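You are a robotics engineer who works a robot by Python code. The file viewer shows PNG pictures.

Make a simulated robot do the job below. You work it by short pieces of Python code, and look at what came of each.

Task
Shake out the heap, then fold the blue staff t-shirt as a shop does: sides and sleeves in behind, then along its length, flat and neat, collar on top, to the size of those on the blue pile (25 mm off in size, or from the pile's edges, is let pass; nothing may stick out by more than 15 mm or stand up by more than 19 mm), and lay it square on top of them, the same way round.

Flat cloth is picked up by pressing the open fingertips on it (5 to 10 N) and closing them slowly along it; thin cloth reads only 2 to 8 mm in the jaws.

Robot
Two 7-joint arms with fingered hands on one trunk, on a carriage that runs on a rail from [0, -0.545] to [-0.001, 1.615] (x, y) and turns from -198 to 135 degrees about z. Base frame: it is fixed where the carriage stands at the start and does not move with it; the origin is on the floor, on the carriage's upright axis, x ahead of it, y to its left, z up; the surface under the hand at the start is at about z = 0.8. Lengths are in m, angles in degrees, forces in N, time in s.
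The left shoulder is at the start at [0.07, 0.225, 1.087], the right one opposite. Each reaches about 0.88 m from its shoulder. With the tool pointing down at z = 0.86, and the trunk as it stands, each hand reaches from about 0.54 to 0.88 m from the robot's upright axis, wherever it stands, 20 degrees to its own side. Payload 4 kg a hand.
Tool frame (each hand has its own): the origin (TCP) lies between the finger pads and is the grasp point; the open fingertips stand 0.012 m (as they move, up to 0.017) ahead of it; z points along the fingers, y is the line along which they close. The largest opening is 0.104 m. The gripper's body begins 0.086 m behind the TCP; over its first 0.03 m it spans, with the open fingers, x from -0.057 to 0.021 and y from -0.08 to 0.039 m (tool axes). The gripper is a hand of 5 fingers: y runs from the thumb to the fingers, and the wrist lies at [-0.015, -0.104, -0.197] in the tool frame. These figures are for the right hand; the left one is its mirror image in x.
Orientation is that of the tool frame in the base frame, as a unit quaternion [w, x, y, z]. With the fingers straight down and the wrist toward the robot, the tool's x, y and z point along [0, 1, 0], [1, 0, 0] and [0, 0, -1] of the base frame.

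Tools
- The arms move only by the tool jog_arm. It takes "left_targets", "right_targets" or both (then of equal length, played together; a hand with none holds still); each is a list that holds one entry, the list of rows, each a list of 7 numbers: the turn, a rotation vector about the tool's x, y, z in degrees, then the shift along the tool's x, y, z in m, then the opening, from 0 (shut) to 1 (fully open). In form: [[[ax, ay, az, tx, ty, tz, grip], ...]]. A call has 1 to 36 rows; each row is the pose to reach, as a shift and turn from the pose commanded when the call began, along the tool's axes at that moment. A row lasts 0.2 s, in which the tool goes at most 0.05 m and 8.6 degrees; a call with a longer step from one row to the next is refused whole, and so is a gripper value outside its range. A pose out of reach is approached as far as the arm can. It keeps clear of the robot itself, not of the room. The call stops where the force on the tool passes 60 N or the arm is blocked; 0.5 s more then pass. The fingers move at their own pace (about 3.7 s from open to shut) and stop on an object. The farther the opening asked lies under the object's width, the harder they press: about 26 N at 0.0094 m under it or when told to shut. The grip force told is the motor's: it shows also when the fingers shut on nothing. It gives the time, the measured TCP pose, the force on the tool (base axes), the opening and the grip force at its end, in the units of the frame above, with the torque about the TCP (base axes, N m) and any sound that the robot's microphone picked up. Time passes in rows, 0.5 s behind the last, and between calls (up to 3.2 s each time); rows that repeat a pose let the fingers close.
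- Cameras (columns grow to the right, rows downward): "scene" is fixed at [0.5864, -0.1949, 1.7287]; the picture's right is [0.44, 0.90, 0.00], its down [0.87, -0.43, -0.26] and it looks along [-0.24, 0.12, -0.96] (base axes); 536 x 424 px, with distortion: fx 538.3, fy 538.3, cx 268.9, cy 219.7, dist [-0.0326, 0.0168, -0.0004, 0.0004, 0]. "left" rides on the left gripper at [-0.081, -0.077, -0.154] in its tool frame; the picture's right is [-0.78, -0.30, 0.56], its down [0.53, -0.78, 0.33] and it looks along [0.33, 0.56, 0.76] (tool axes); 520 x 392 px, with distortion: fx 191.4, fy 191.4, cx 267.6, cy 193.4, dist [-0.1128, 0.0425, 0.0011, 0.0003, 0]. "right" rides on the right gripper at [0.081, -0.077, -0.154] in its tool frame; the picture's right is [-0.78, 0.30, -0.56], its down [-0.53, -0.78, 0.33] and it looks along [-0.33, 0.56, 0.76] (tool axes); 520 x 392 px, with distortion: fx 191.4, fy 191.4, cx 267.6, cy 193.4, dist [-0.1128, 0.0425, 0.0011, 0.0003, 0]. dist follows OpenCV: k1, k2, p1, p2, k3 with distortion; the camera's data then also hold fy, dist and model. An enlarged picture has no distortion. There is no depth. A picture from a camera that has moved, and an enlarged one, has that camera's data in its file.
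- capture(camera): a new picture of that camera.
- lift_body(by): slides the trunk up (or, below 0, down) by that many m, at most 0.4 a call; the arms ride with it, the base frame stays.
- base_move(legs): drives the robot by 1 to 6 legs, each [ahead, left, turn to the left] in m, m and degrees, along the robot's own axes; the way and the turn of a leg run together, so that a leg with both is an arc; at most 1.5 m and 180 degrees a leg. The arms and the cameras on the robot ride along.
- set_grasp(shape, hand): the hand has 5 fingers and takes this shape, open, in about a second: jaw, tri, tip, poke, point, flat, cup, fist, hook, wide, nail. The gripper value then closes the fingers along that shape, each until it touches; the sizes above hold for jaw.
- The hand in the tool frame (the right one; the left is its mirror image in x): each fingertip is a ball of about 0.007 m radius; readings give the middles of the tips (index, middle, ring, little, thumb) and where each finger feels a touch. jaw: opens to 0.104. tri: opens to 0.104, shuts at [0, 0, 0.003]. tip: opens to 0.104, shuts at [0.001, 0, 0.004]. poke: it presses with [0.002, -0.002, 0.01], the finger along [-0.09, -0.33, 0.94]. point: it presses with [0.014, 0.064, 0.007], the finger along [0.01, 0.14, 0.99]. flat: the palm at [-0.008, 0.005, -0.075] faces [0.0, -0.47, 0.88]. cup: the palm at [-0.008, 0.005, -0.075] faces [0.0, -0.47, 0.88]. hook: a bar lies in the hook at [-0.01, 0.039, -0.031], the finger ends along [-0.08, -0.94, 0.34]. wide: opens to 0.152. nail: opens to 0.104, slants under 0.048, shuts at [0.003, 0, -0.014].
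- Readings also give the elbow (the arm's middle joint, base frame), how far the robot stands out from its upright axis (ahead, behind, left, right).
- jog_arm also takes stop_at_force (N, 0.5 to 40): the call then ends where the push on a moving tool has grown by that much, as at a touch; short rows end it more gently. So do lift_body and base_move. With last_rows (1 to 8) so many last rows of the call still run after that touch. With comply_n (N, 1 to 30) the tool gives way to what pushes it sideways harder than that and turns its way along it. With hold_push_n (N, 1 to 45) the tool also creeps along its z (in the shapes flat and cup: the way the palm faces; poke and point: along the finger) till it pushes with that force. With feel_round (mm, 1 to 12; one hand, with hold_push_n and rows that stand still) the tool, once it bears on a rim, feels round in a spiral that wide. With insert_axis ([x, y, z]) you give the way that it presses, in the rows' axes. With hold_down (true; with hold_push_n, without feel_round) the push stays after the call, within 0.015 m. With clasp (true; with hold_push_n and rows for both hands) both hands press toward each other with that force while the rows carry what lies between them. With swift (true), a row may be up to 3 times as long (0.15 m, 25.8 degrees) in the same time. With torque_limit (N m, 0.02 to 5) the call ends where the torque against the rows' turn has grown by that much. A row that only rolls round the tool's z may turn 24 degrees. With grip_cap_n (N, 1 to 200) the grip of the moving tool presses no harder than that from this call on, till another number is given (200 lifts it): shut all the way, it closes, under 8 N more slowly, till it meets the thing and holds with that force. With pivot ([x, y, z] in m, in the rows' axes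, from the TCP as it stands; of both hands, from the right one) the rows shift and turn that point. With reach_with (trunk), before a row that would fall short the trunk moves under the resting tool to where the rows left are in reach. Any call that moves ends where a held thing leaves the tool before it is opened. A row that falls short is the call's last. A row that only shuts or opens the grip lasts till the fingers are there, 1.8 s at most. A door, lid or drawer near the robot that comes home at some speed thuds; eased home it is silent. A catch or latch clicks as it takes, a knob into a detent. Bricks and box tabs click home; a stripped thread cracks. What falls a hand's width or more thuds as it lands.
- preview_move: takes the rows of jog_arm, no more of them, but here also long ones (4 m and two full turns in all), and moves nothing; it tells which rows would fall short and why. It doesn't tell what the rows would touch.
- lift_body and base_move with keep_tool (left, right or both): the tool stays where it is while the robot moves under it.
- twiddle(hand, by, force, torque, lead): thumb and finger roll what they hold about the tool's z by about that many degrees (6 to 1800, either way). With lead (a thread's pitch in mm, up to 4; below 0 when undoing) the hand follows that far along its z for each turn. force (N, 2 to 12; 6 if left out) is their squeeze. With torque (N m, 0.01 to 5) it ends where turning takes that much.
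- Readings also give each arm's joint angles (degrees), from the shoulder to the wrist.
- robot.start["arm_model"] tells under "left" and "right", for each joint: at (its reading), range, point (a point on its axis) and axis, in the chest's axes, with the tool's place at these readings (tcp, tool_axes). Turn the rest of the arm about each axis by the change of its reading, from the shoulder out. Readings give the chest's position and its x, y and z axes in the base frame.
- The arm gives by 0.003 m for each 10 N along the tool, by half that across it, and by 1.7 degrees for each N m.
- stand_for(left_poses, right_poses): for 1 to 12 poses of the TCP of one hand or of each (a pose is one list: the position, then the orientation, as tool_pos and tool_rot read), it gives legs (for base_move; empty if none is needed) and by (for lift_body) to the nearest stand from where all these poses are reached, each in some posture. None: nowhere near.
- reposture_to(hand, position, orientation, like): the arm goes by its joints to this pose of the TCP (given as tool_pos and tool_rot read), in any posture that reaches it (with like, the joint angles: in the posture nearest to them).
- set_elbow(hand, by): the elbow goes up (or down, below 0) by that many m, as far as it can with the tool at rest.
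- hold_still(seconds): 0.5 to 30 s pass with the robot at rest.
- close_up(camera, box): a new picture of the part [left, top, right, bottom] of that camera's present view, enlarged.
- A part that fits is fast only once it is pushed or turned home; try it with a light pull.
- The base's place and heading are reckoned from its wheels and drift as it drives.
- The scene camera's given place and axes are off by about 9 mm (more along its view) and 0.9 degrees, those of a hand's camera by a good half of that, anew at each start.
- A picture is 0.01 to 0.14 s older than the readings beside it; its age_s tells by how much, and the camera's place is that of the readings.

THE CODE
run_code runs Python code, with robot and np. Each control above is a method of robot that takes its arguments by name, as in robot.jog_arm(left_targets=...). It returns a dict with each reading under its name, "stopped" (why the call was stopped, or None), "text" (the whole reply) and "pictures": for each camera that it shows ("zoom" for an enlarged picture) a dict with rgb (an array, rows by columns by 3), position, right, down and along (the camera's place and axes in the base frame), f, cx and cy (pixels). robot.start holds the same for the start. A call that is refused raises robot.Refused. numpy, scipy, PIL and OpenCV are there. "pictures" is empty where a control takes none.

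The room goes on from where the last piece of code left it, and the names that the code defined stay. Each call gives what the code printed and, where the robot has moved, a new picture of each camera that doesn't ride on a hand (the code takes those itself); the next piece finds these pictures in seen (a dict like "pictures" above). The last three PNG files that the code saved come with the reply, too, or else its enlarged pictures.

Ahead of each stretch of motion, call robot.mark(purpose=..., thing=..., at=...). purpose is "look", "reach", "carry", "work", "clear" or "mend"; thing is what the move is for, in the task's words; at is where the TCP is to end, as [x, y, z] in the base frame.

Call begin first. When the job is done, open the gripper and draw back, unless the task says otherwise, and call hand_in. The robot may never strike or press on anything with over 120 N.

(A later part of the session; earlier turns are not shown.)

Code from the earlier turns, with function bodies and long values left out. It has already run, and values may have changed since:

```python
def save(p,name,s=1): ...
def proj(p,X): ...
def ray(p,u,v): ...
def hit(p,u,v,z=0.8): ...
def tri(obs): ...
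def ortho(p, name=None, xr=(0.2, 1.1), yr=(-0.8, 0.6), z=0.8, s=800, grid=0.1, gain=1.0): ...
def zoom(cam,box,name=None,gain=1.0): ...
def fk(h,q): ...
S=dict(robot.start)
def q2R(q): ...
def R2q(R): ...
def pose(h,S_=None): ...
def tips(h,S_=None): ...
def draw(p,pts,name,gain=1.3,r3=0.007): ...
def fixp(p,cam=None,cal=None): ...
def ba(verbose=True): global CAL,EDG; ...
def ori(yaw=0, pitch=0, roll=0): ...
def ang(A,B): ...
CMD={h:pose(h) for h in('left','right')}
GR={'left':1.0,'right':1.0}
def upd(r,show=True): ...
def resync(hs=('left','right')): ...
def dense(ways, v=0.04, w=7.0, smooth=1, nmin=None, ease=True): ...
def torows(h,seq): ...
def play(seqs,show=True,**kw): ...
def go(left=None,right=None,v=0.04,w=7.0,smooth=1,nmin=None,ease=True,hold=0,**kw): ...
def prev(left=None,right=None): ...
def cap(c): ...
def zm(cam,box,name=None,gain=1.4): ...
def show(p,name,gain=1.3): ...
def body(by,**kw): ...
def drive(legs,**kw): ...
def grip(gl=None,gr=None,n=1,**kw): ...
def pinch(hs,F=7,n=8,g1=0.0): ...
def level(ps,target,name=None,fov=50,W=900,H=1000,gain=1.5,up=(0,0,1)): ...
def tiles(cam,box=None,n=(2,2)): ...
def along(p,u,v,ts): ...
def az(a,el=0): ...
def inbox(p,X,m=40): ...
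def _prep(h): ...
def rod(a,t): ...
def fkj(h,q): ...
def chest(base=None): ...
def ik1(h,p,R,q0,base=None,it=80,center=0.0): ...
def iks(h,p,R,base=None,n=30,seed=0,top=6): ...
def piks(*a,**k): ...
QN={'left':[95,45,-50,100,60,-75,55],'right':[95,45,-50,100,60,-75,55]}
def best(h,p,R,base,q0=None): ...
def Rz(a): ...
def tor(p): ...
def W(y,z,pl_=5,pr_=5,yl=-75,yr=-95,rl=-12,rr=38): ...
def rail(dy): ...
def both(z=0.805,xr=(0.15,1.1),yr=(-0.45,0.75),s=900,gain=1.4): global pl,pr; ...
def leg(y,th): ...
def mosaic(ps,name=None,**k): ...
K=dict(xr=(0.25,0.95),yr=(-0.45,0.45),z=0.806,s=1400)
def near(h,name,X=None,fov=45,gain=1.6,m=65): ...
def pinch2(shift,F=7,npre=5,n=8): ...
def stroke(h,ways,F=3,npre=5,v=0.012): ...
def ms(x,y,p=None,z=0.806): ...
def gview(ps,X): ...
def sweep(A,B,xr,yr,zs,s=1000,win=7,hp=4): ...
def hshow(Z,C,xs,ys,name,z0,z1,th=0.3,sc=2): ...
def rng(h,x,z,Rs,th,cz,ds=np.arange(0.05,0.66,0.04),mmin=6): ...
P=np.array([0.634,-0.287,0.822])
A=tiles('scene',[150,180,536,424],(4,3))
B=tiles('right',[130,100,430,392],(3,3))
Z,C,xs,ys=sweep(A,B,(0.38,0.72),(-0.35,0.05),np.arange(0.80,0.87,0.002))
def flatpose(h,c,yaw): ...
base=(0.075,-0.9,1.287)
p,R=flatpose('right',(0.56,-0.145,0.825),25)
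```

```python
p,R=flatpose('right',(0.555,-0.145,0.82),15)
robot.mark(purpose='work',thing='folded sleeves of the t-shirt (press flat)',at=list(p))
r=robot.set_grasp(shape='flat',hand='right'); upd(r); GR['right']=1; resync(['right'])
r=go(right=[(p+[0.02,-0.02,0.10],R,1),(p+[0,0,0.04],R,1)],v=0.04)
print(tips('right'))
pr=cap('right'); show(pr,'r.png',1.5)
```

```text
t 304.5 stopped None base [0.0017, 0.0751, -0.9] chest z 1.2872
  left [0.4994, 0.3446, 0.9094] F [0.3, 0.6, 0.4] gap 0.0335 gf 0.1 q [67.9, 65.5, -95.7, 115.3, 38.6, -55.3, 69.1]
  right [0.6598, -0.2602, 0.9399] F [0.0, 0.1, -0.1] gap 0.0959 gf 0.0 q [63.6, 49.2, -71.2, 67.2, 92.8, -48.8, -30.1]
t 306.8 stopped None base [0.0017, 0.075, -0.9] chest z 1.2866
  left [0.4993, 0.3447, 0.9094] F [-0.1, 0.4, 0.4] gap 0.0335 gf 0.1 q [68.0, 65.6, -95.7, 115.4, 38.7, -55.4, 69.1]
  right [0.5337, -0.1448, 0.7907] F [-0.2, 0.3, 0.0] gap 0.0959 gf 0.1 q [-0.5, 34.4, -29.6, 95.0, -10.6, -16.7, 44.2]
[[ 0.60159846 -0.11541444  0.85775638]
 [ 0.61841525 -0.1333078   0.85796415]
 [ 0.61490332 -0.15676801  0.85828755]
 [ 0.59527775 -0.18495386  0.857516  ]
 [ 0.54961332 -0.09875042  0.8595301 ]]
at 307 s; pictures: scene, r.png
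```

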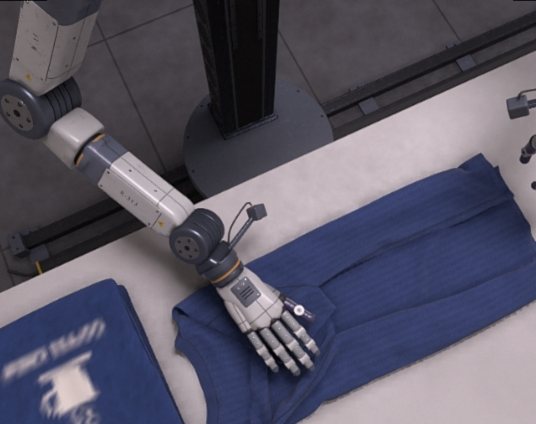

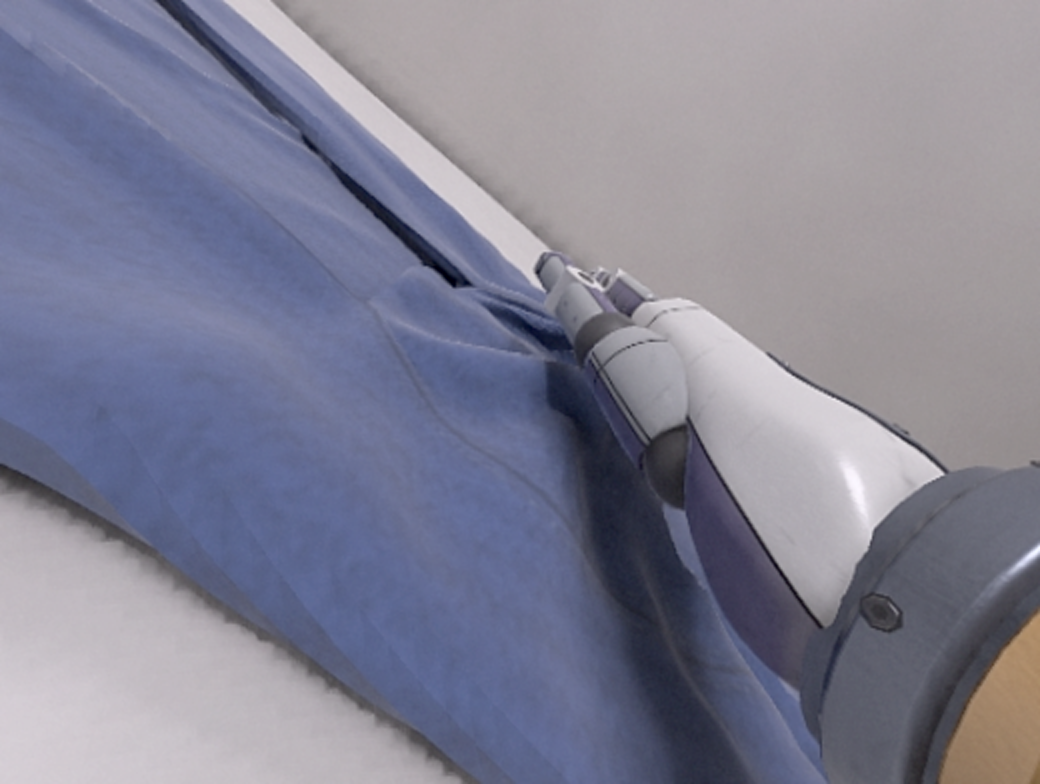

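```python
r=go(right=[(p+[0.008,0,0.02],R,1),(p+[0.008,0,-0.006],R,1)],v=0.008,ease=False,smooth=0,stop_at_force=12)
print(tips('right'))
```

```text
t 309.3 stopped None base [0.0017, 0.075, -0.9] chest z 1.2866
  left [0.4991, 0.3447, 0.9095] F [0.0, 0.4, 0.4] gap 0.0335 gf 0.0 q [68.0, 65.6, -95.7, 115.4, 38.7, -55.4, 69.1]
  right [0.5425, -0.1445, 0.7467] F [-0.3, -0.1, 3.5] gap 0.0959 gf 0.0 q [0.8, 28.9, -28.4, 84.3, -13.3, -9.3, 42.7]
[[ 0.61039629 -0.11542829  0.81389523]
 [ 0.62716952 -0.13336274  0.81408133]
 [ 0.62360051 -0.15681504  0.81434863]
 [ 0.60390768 -0.1849515   0.81349299]
 [ 0.55844971 -0.09864245  0.81564978]]
at 309 s; pictures: scene
```

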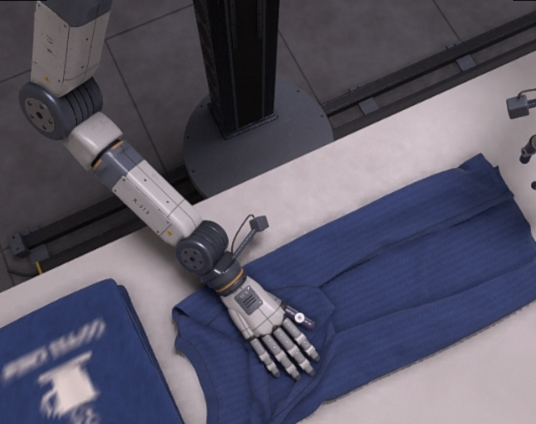

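```python
robot.mark(purpose='clear',thing='folded sleeves of the t-shirt',at=[0.62,-0.22,0.93])
r=go(right=[(p+[0.008,0,0.05],R,1),(np.array([0.62,-0.22,0.93]),ori(36,6),1)],v=0.04)
r=robot.set_grasp(shape='jaw',hand='right'); upd(r); GR['right']=1
A=tiles('scene',[150,180,536,424],(4,3)); B=tiles('right',[130,100,430,392],(3,3))
mosaic(A,'m.png',**K)
Z,C,xs,ys=sweep(A,B,(0.38,0.72),(-0.35,0.05),np.arange(0.80,0.87,0.002))
hshow(Z,C,xs,ys,'h.png',0.80,0.86,sc=3)
a=near('right','a.png',np.array([0.57,-0.15,0.82]),fov=75,m=110)
```

```text
t 311.6 stopped None base [0.0017, 0.075, -0.9] chest z 1.2863
  left [0.4994, 0.3446, 0.9095] F [0.4, 0.3, 0.4] gap 0.0335 gf 0.1 q [68.0, 65.6, -95.7, 115.4, 38.8, -55.4, 69.1]
  right [0.6197, -0.2207, 0.9308] F [-0.1, 0.1, 0.1] gap 0.0959 gf 0.0 q [58.9, 56.5, -73.9, 84.9, 84.8, -36.0, -15.7]
t 312.5 stopped None base [0.0017, 0.075, -0.9] chest z 1.2863
  left [0.4994, 0.3446, 0.9094] F [0.5, 0.4, 0.3] gap 0.0335 gf 0.2 q [68.0, 65.6, -95.7, 115.4, 38.8, -55.4, 69.1]
  right [0.6197, -0.2204, 0.9305] F [-0.1, 0.0, 0.1] gap 0.1001 gf 0.1 q [58.8, 56.5, -73.9, 85.0, 84.7, -35.9, -15.5]
at 312 s; pictures: scene, m.png, h.png, a.png
```

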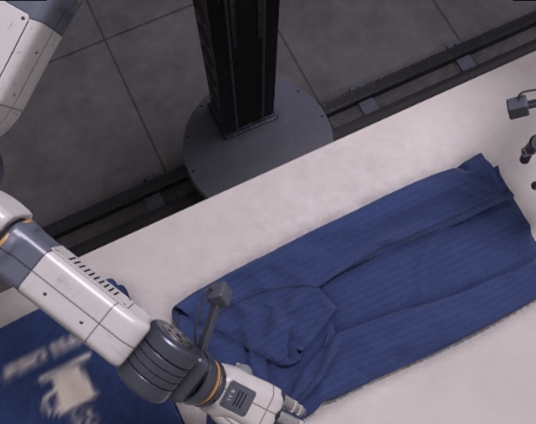

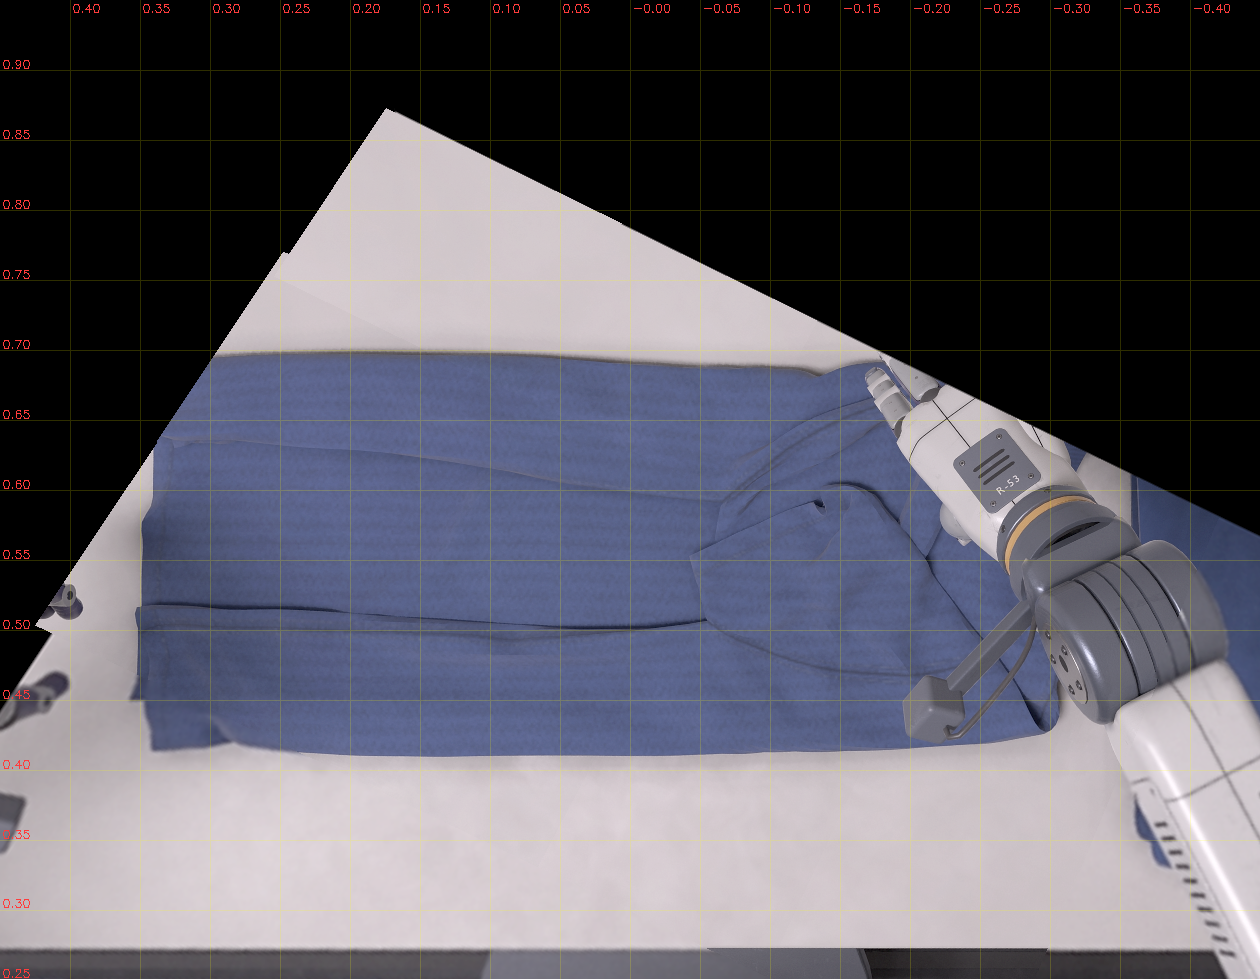

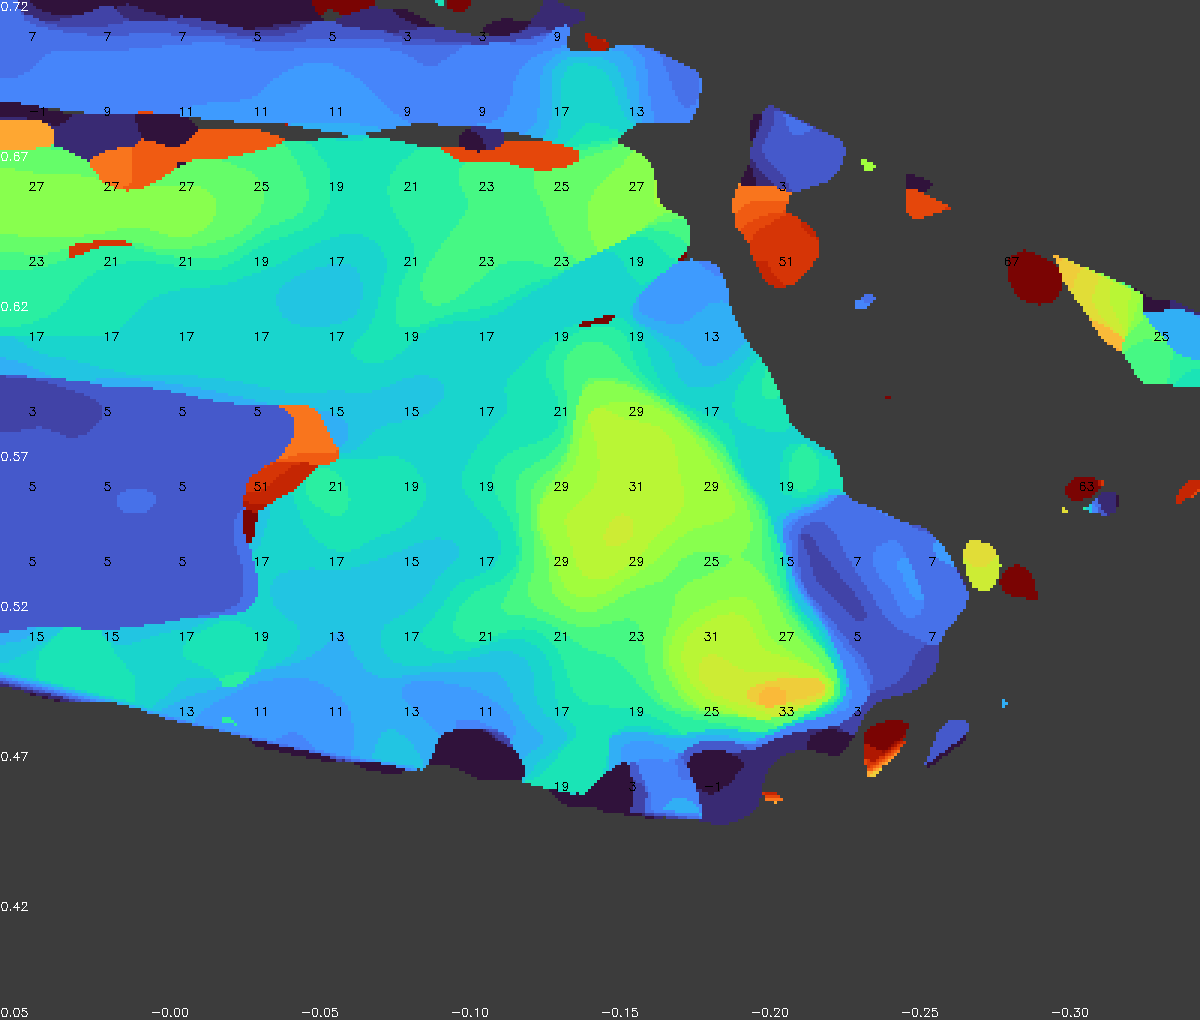

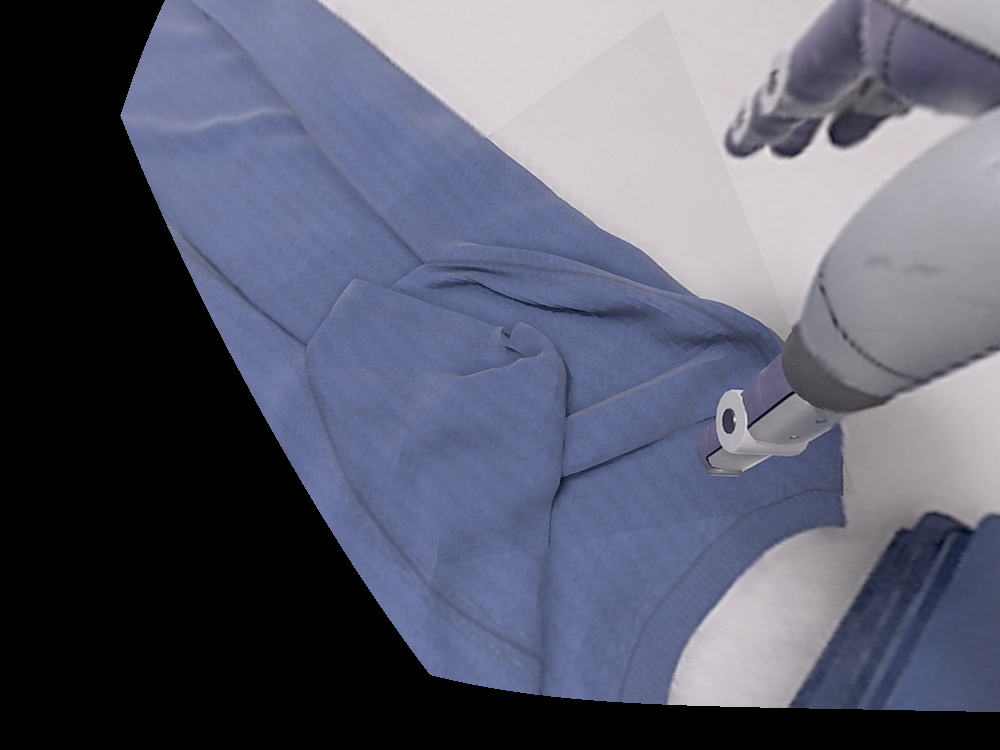

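```python
def chain(h,path,base,q=None):
    q=q if q is not None else QN[h]; out=[]
    for p,R in path:
        m,q2,el=best(h,np.array(p),R,base,q); out.append(round(float(m)))
        if m>=0: q=q2
    return out
for th in (30,35,40):
  for cz in (1.12,1.2,1.287):
    for yl,yr in ((72,80),):
      d0={30:0.36,35:0.385,40:0.41}[th]
      PL=[((0.445,d0,0.815),ori(yl,-3)),((0.445,d0-0.13,0.95),ori(yl,0)),((0.445,d0-0.26,1.08),ori(yl,0)),((0.445,d0,1.10),ori(yl,0)),((0.445,d0-0.13,0.97),ori(yl,10)),((0.445,d0-0.24,0.84),ori(yl,20))]
      PR=[((0.665,p[1],p[2]),ori(yr,pt)) for (p,_),pt in zip(PL,(-3,0,0,0,10,20))]
      print(th,cz,chain('left',PL,(0,th,cz)),chain('right',PR,(0,th,cz)))
ps=tiles('left',[230,60,450,330],(2,2))
mosaic(ps,'l.png',xr=(0.36,0.76),yr=(0.1,0.45),z=0.812,s=2600,grid=0.025)
```

```text
30 1.12 [18, 21, 8, 18, 18, -1] [18, 45, 34, -1, 54, 58]
30 1.2 [18, 18, 7, 21, 15, -1] [-1, 52, 40, 26, 58, 65]
30 1.287 [24, 10, 6, 21, 10, -1] [-1, 51, 47, 28, 55, 58]
35 1.12 [20, 21, 7, 20, 18, -1] [23, 46, 34, 10, 53, 55]
35 1.2 [21, 18, 6, 22, 15, -1] [-1, 53, 41, 31, 60, 62]
35 1.287 [28, 11, 5, 23, 10, 3] [-1, 56, 48, 33, 59, 62]
40 1.12 [22, 21, 5, 21, 17, -1] [26, 46, 34, 17, 54, 52]
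40 1.2 [25, 18, 4, 24, 16, -1] [-1, 54, 41, 33, 61, 60]
40 1.287 [31, 12, 3, 24, 12, 1] [-1, 60, 50, 37, 63, 66]
at 312 s; pictures: l.png
```

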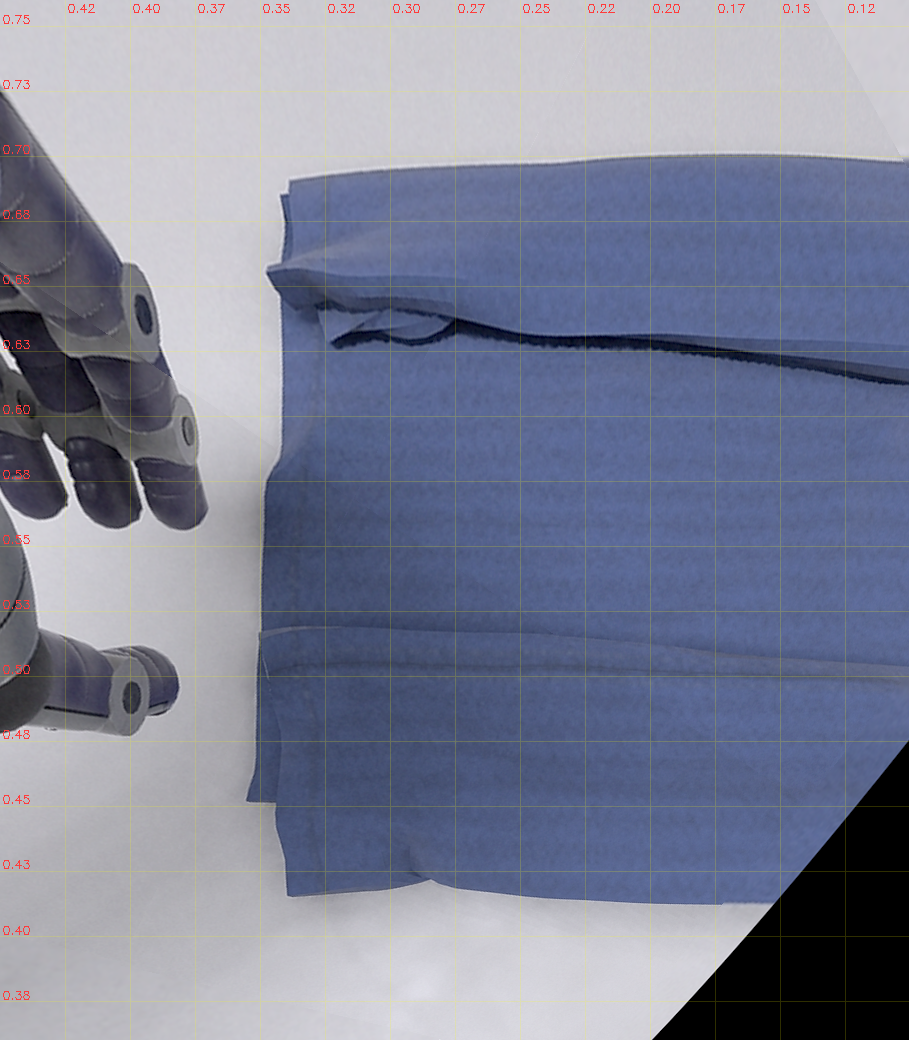

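```python
robot.mark(purpose='reach',thing='hem corners of the t-shirt',at=[0.662,0.331,0.82])
r=leg(-0.045,36)
HL=np.array([0.452,0.339,0.815]); HR=np.array([0.662,0.331,0.815])
up=np.array([0,0,0.185])
wl=[(np.array([0.36,0.39,0.98]),ori(55,-4),.3),(HL+up,ori(72,-4),.3)]
wr=[(np.array([0.67,0.21,0.98]),ori(76,0),.6),(HR+up,ori(82,-4),.3)]
prev(left=wl,right=wr)
```

```text
t 314.9 stopped None base [-0.0005, -0.0482, 36.8] chest z 1.2862
  left [0.2294, 0.4742, 0.9092] F [0.1, 0.6, 0.5] gap 0.0335 gf 0.0 q [68.0, 65.6, -95.7, 115.4, 38.8, -55.4, 69.1]
  right [0.6692, 0.1, 0.9303] F [-0.3, 0.1, -0.1] gap 0.104 gf 0.1 q [58.8, 56.5, -73.9, 85.0, 84.6, -35.9, -15.4]
every row is in reach
left fingertips at the last pose, as now bent (base frame): [[0.464, 0.359, 0.995], [0.448, 0.364, 0.995], [0.432, 0.369, 0.999], [0.419, 0.377, 1.01], [0.444, 0.316, 0.999]]
right fingertips at the last pose, as now bent (base frame): [[0.664, 0.39, 0.993], [0.681, 0.388, 0.992], [0.697, 0.386, 0.996], [0.713, 0.382, 1.015], [0.654, 0.271, 1.003]]
at 315 s; pictures: scene
```

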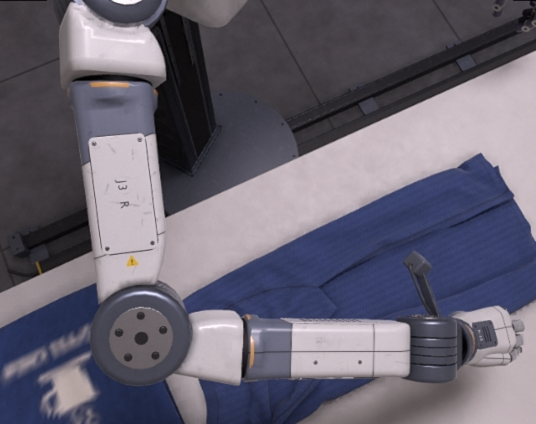

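```python
r=go(left=wl,right=wr,v=0.04)
r=body(-0.14)
b=near('left','b.png',HL,fov=55,m=80)
a=near('right','a.png',HR,fov=55,m=80)
for u,v in []: pass
```

```text
t 317.7 stopped None base [-0.0005, -0.0484, 36.8] chest z 1.2855
  left [0.4513, 0.3387, 1.0006] F [-0.1, 0.6, 0.4] gap 0.0335 gf 0.0 q [76.3, 15.6, -85.7, 88.3, 44.9, -99.5, 104.8]
  right [0.6616, 0.3314, 1.0005] F [0.0, -0.1, -0.1] gap 0.0317 gf 0.0 q [77.5, 11.4, -72.5, 35.6, 84.9, -58.3, -26.8]
t 320.3 stopped None base [-0.0005, -0.0484, 36.8] chest z 1.1463
  left [0.4512, 0.3385, 0.8611] F [-0.1, 0.7, 0.6] gap 0.0335 gf 0.1 q [76.7, 15.6, -86.3, 88.3, 45.3, -99.2, 105.1]
  right [0.6612, 0.3311, 0.8611] F [0.1, 0.1, -0.3] gap 0.0315 gf 0.0 q [78.0, 11.5, -74.2, 35.5, 86.5, -57.8, -26.8]
at 320 s; pictures: scene, b.png, a.png
```

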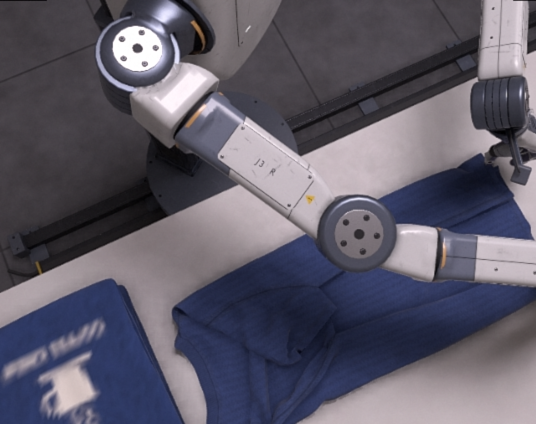

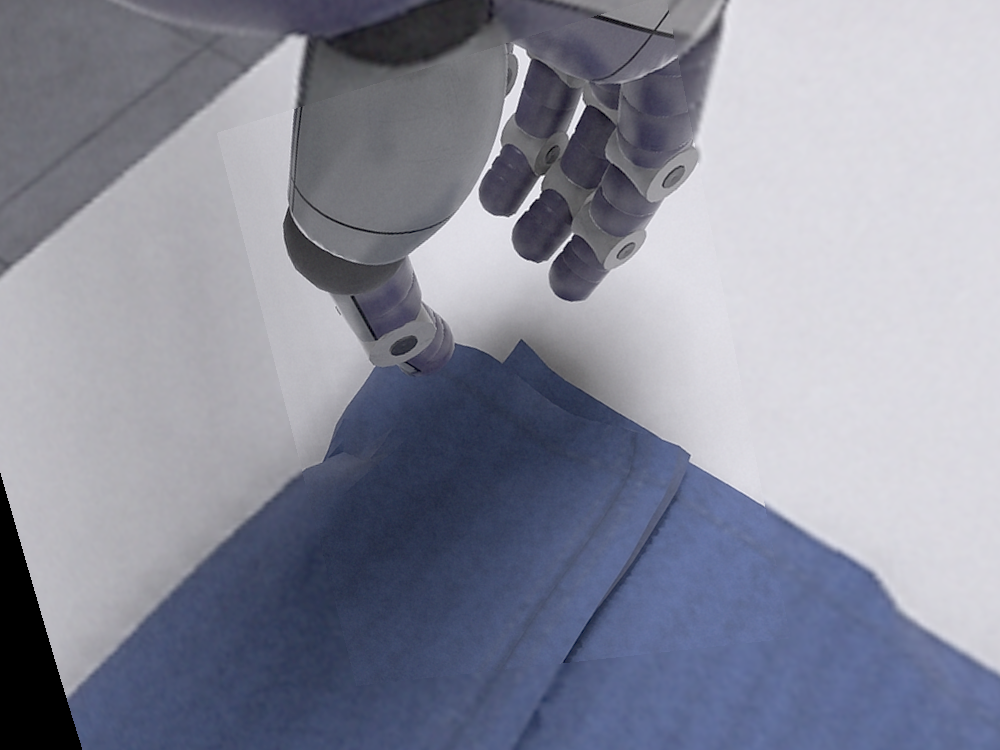

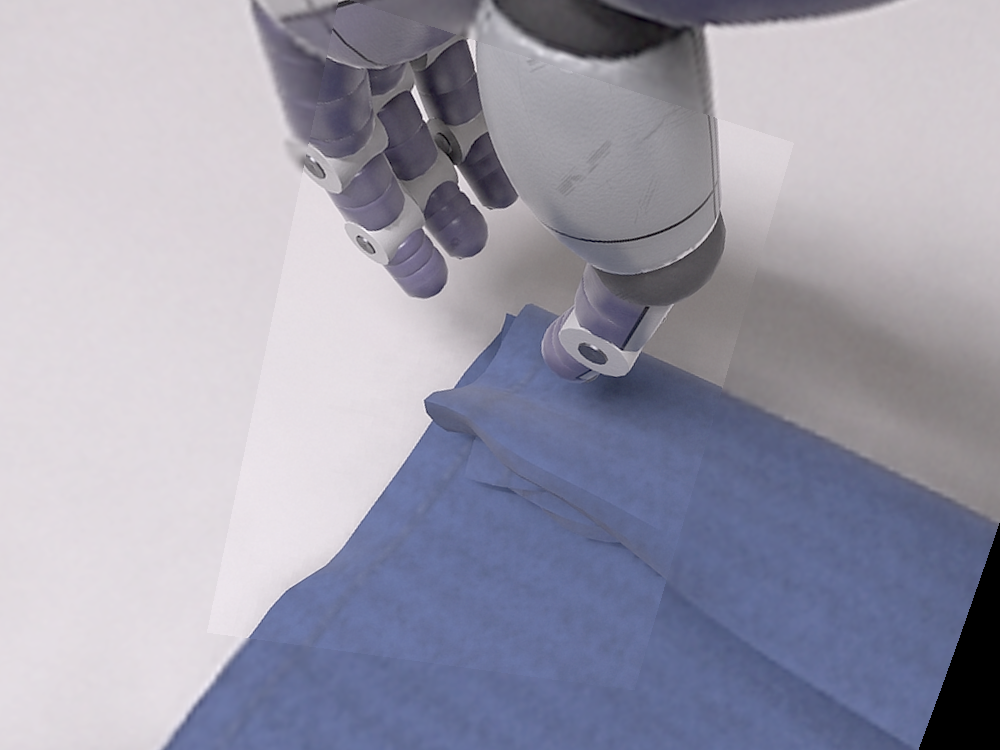

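```python
for u,v,z in [(521,340,0.808),(690,455,0.816),(325,460,0.81),(880,585,0.805),(70,700,0.81)]: print('L',hit(b,u,v,z))
for u,v,z in [(528,305,0.812),(508,315,0.806),(428,403,0.825),(330,565,0.805),(990,520,0.812)]: print('R',hit(a,u,v,z))
ps=cap('scene')
for h in ('left','right'): print(h,tips(h).round(4))
X=tips('left')[4]; c=zm('scene',inbox(ps,X,30)); c2=level([ps,c],X,'c.png',fov=5,W=600,H=600,up=(1,0,0),gain=2)
prev(left=[(HL,ori(72,-4),.3),(HL+[0,-0.22,0.2],ori(72,0),0)],right=[(HR,ori(82,-4),.3),(HR+[0,-0.22,0.2],ori(82,0),0)])
```

```text
L [0.44840314 0.35702137 0.808     ]
L [0.51489417 0.34826151 0.816     ]
L [0.42232494 0.28632199 0.81      ]
L [0.57967095 0.34842886 0.805     ]
L [0.41029214 0.19636513 0.81      ]
R [0.68977895 0.33740019 0.812     ]
R [0.68618534 0.34280682 0.806     ]
R [0.63940035 0.34125416 0.825     ]
R [0.58922033 0.34309021 0.805     ]
R [0.6974017 0.1894135 0.812    ]
left [[0.4636 0.3583 0.8552]
 [0.4483 0.3638 0.8563]
 [0.4314 0.3686 0.8593]
 [0.4187 0.3757 0.8714]
 [0.4438 0.3153 0.8597]]
right [[0.6584 0.3536 0.8562]
 [0.676  0.3516 0.8558]
 [0.6913 0.3507 0.8594]
 [0.7078 0.3501 0.8711]
 [0.658  0.3078 0.8599]]
every row is in reach
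left fingertips at the last pose, as now bent (base frame): [[0.465, 0.139, 1.01], [0.449, 0.145, 1.01], [0.433, 0.15, 1.014], [0.419, 0.157, 1.026], [0.445, 0.097, 1.011]]
right fingertips at the last pose, as now bent (base frame): [[0.66, 0.133, 1.01], [0.677, 0.132, 1.01], [0.693, 0.131, 1.014], [0.709, 0.13, 1.026], [0.66, 0.088, 1.011]]
at 320 s; pictures: scene, c.png
```

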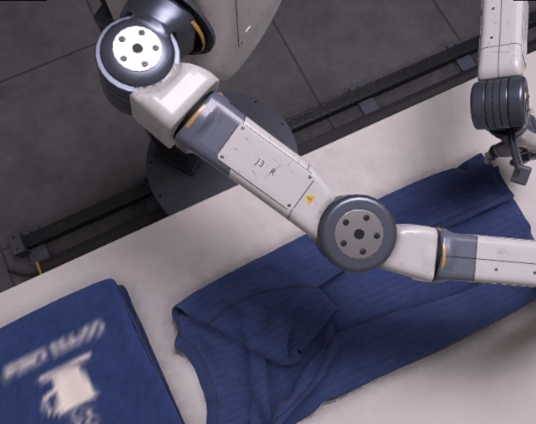

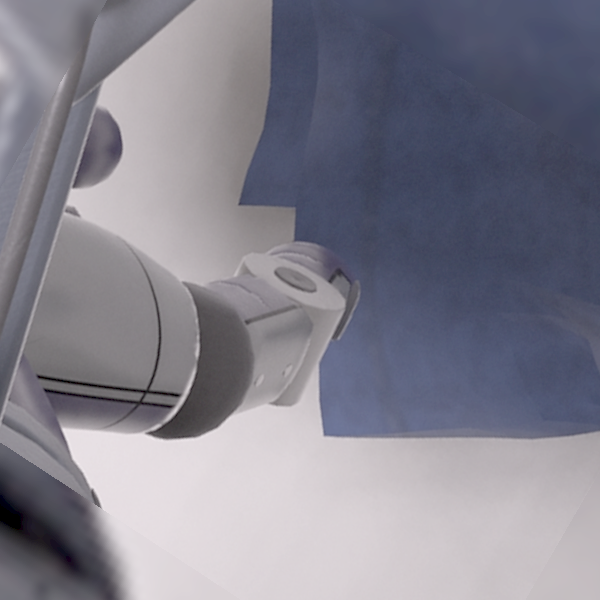

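```python
RL=ori(72,-4); RR=ori(82,-4)
r=go(left=[(np.array([0.455,0.343,0.821]),RL,.3)],right=[(np.array([0.662,0.331,0.821]),RR,.3)],v=0.02,ease=False)
robot.mark(purpose='work',thing='hem of the t-shirt (length fold)',at=[0.66,0.321,0.814])
r=pinch2({'left':list(-0.011*RL[:,1]*[1,1,0]),'right':list(-0.009*RR[:,1]*[1,1,0])},F=7,npre=4,n=8)
b=near('left','b.png',None,fov=45,m=70)
a=near('right','a.png',None,fov=45,m=70)
```

```text
t 321.3 stopped None base [-0.0005, -0.0484, 36.8] chest z 1.1463
  left [0.4552, 0.3437, 0.8206] F [0.0, 0.4, 0.5] gap 0.0335 gf 0.0 q [73.2, 15.0, -87.9, 84.9, 42.1, -95.2, 105.0]
  right [0.6619, 0.3309, 0.8201] F [-0.1, 0.3, -0.3] gap 0.0315 gf 0.0 q [74.8, 9.2, -73.0, 30.6, 86.3, -54.7, -30.9]
t 324.9 stopped None base [-0.0005, -0.0484, 36.8] chest z 1.1463
  left [0.4497, 0.3328, 0.8121] F [-1.9, 2.0, 7.7] gap 0.0029 gf 25.8 q [71.9, 14.3, -88.2, 85.5, 41.1, -95.9, 106.3]
  right [0.6594, 0.3228, 0.8143] F [0.7, 1.5, 7.8] gap 0.0073 gf 25.9 q [73.3, 11.8, -73.0, 34.9, 85.4, -53.8, -29.2]
left [[-0.0105, 0.0074, 0.0033], [0.0105, 0.0027, 0.001], [0.0281, 0.0043, 0.0004], [0.0429, 0.006, -0.0121], [-0.005, 0.0035, -0.0017]]
right [[0.0062, 0.0102, 0.0024], [-0.0107, 0.0102, 0.0034], [-0.0277, 0.0062, 0.0012], [-0.0431, 0.007, -0.013], [0.0004, -0.0007, -0.001]]
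at 325 s; pictures: scene, b.png, a.png
```

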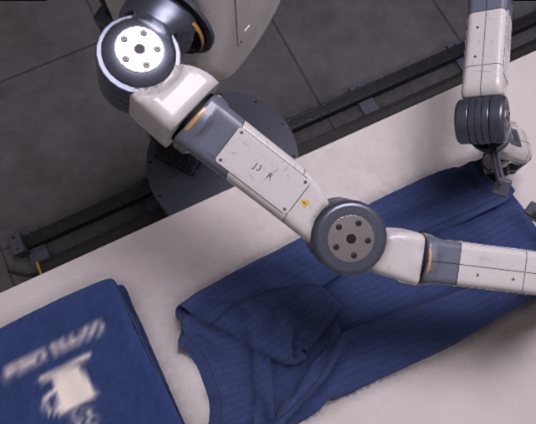

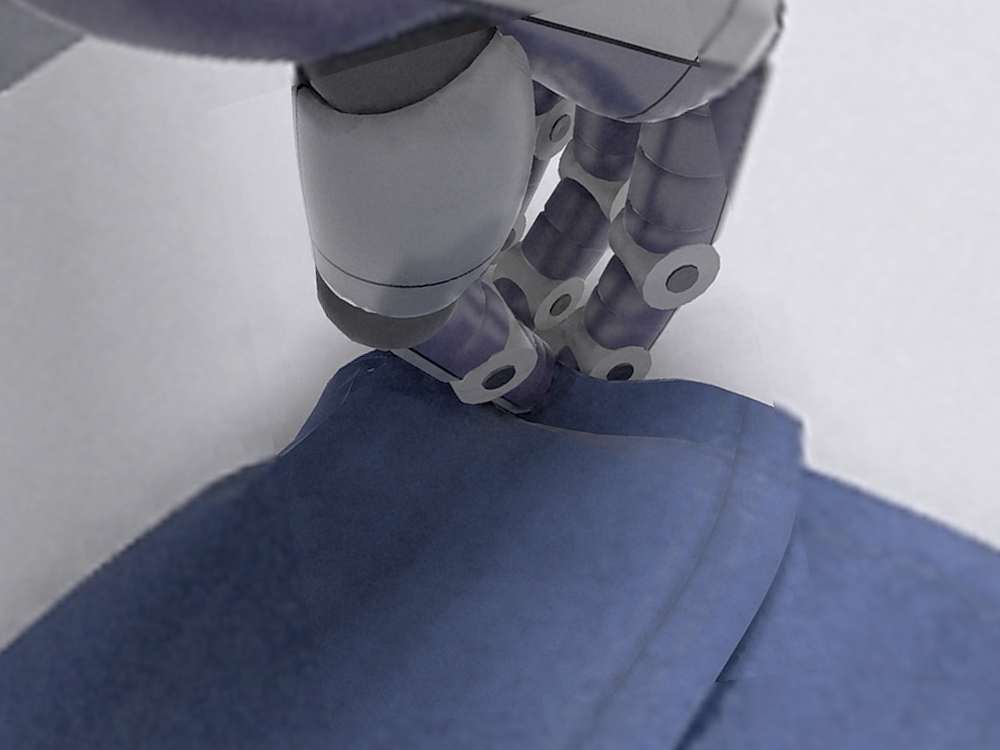

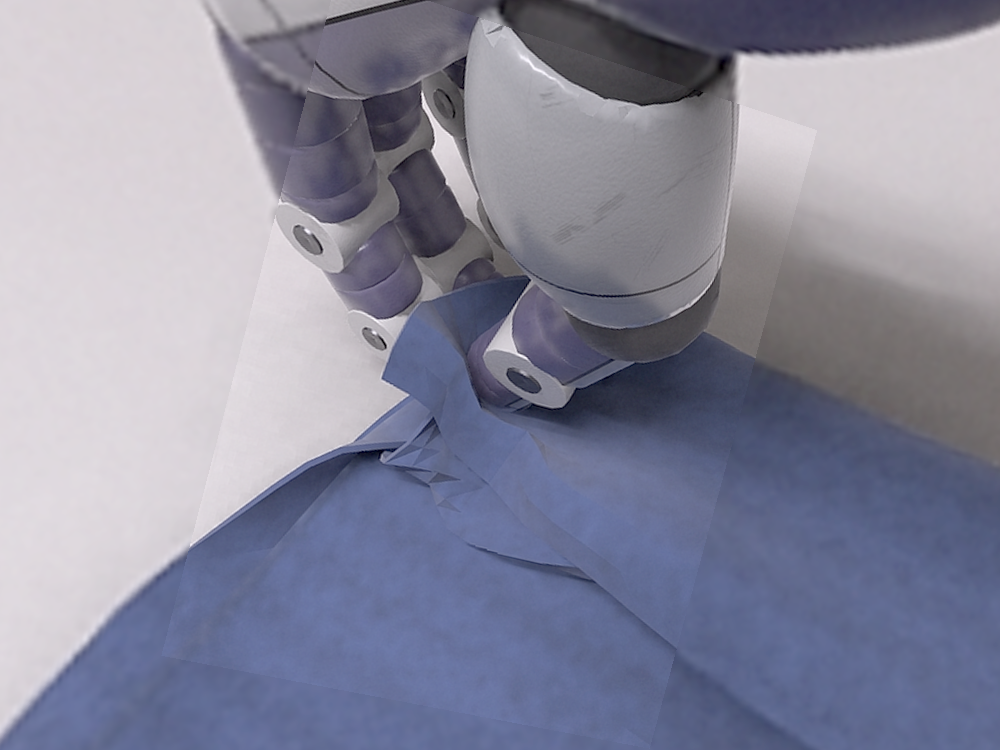

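```python
for h in ('left','right'): CMD[h]=(CMD[h][0]-np.array([0,0,0.004]),CMD[h][1])
robot.mark(purpose='work',thing='hem of the t-shirt (length fold)',at=[0.66,0.25,0.90])
r=go(left=[(np.array([0.449,0.328,0.835]),RL,0),(np.array([0.449,0.265,0.905]),ori(72,0),0)],right=[(np.array([0.660,0.319,0.835]),RR,0),(np.array([0.661,0.258,0.905]),ori(82,0),0)],v=0.025)
resync()
b=near('left','b.png',np.array([0.48,0.26,0.86]),fov=75,m=110)
a=near('right','a.png',np.array([0.63,0.26,0.86]),fov=75,m=110)
```

```text
t 327.0 stopped None base [-0.0005, -0.0484, 36.8] chest z 1.1463
  left [0.4502, 0.2647, 0.9054] F [0.2, 0.8, -0.1] gap 0.0 gf 25.3 q [84.0, 7.6, -90.4, 92.7, 51.4, -106.5, 115.2]
  right [0.6633, 0.2568, 0.9039] F [-0.1, 0.1, -0.2] gap 0.001 gf 25.9 q [75.9, 30.1, -70.3, 62.5, 84.6, -60.4, -18.4]
at 327 s; pictures: scene, b.png, a.png
```

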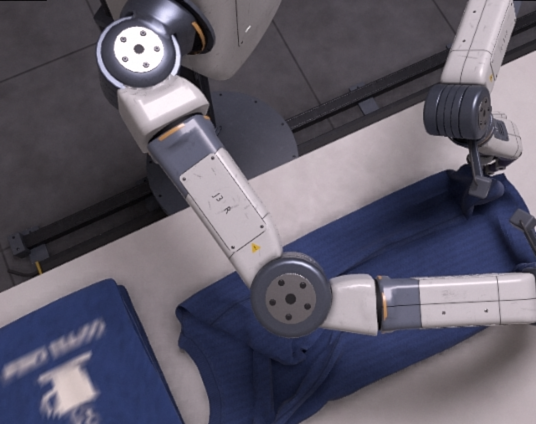

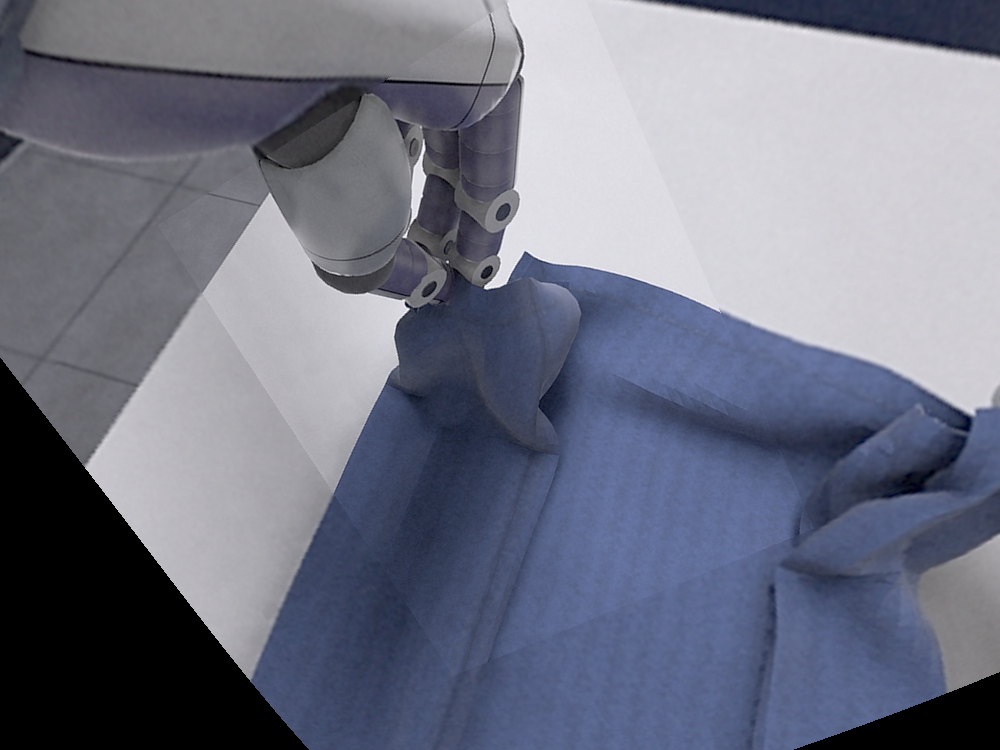

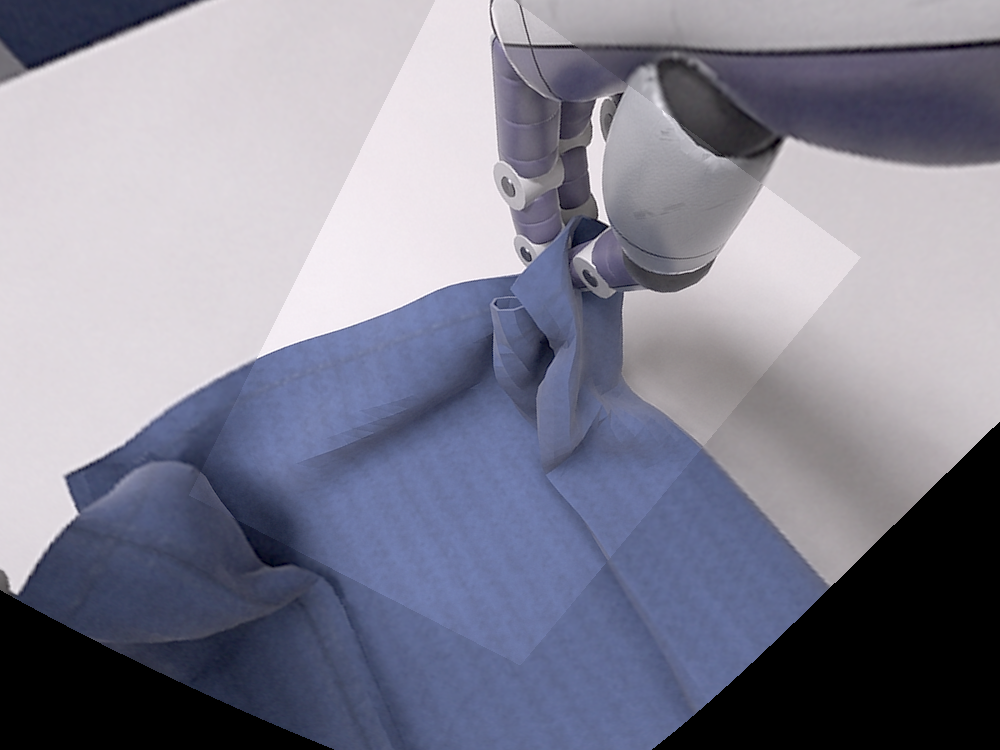

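```python
robot.mark(purpose='mend',thing='near hem corner of the t-shirt',at=[0.45,0.335,0.825])
r=go(left=[(np.array([0.449,0.305,0.868]),ori(72,-2),0),(np.array([0.450,0.342,0.826]),ori(72,-4),0)],right=[(np.array([0.662,0.295,0.868]),ori(82,-2),0),(np.array([0.662,0.328,0.826]),ori(82,-4),0)],v=0.025)
r=grip(gl=.33,n=3)
r=go(left=[(np.array([0.452,0.346,0.862]),ori(74,1),.36)],v=0.02)
if r['stopped']: r=go(left=[(np.array([0.452,0.346,0.862]),ori(74,1),.36)],v=0.02)
b=near('left','b.png',np.array([0.46,0.33,0.815]),fov=55,m=80)
ps=cap('scene'); X=np.array([0.46,0.33,0.815]); c=zm('scene',inbox(ps,X,55)); c2=level([ps,c],X,'c.png',fov=10,W=800,H=800,up=(1,0,0),gain=2)
```

```text
t 329.2 stopped None base [-0.0005, -0.0484, 36.8] chest z 1.1467
  left [0.4505, 0.3427, 0.8266] F [-0.1, 0.7, 0.3] gap 0.0 gf 26.5 q [78.0, 15.6, -93.8, 86.5, 47.3, -92.8, 108.5]
  right [0.6624, 0.3277, 0.826] F [0.3, -0.3, 0.0] gap 0.001 gf 25.9 q [74.4, 9.9, -70.4, 32.0, 83.9, -56.2, -30.3]
t 330.9 stopped None base [-0.0005, -0.0484, 36.8] chest z 1.1467
  left [0.4504, 0.3428, 0.8266] F [-0.1, 0.7, 0.4] gap 0.033 gf 0.1 q [78.0, 15.6, -93.8, 86.6, 47.2, -92.8, 108.6]
  right [0.6623, 0.3279, 0.8259] F [0.0, -0.3, -0.1] gap 0.001 gf 25.9 q [74.4, 10.0, -70.5, 32.2, 83.8, -56.1, -30.2]
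t 331.7 stopped None base [-0.0005, -0.0484, 36.8] chest z 1.1467
  left [0.4519, 0.3468, 0.8625] F [0.1, 0.7, 0.3] gap 0.0361 gf 0.1 q [80.8, 14.7, -93.3, 88.8, 45.6, -98.7, 111.0]
  right [0.6622, 0.3281, 0.8258] F [-0.4, -0.1, -0.1] gap 0.001 gf 25.9 q [74.4, 9.9, -70.5, 32.2, 83.8, -56.1, -30.2]
at 332 s; pictures: scene, b.png, c.png
```

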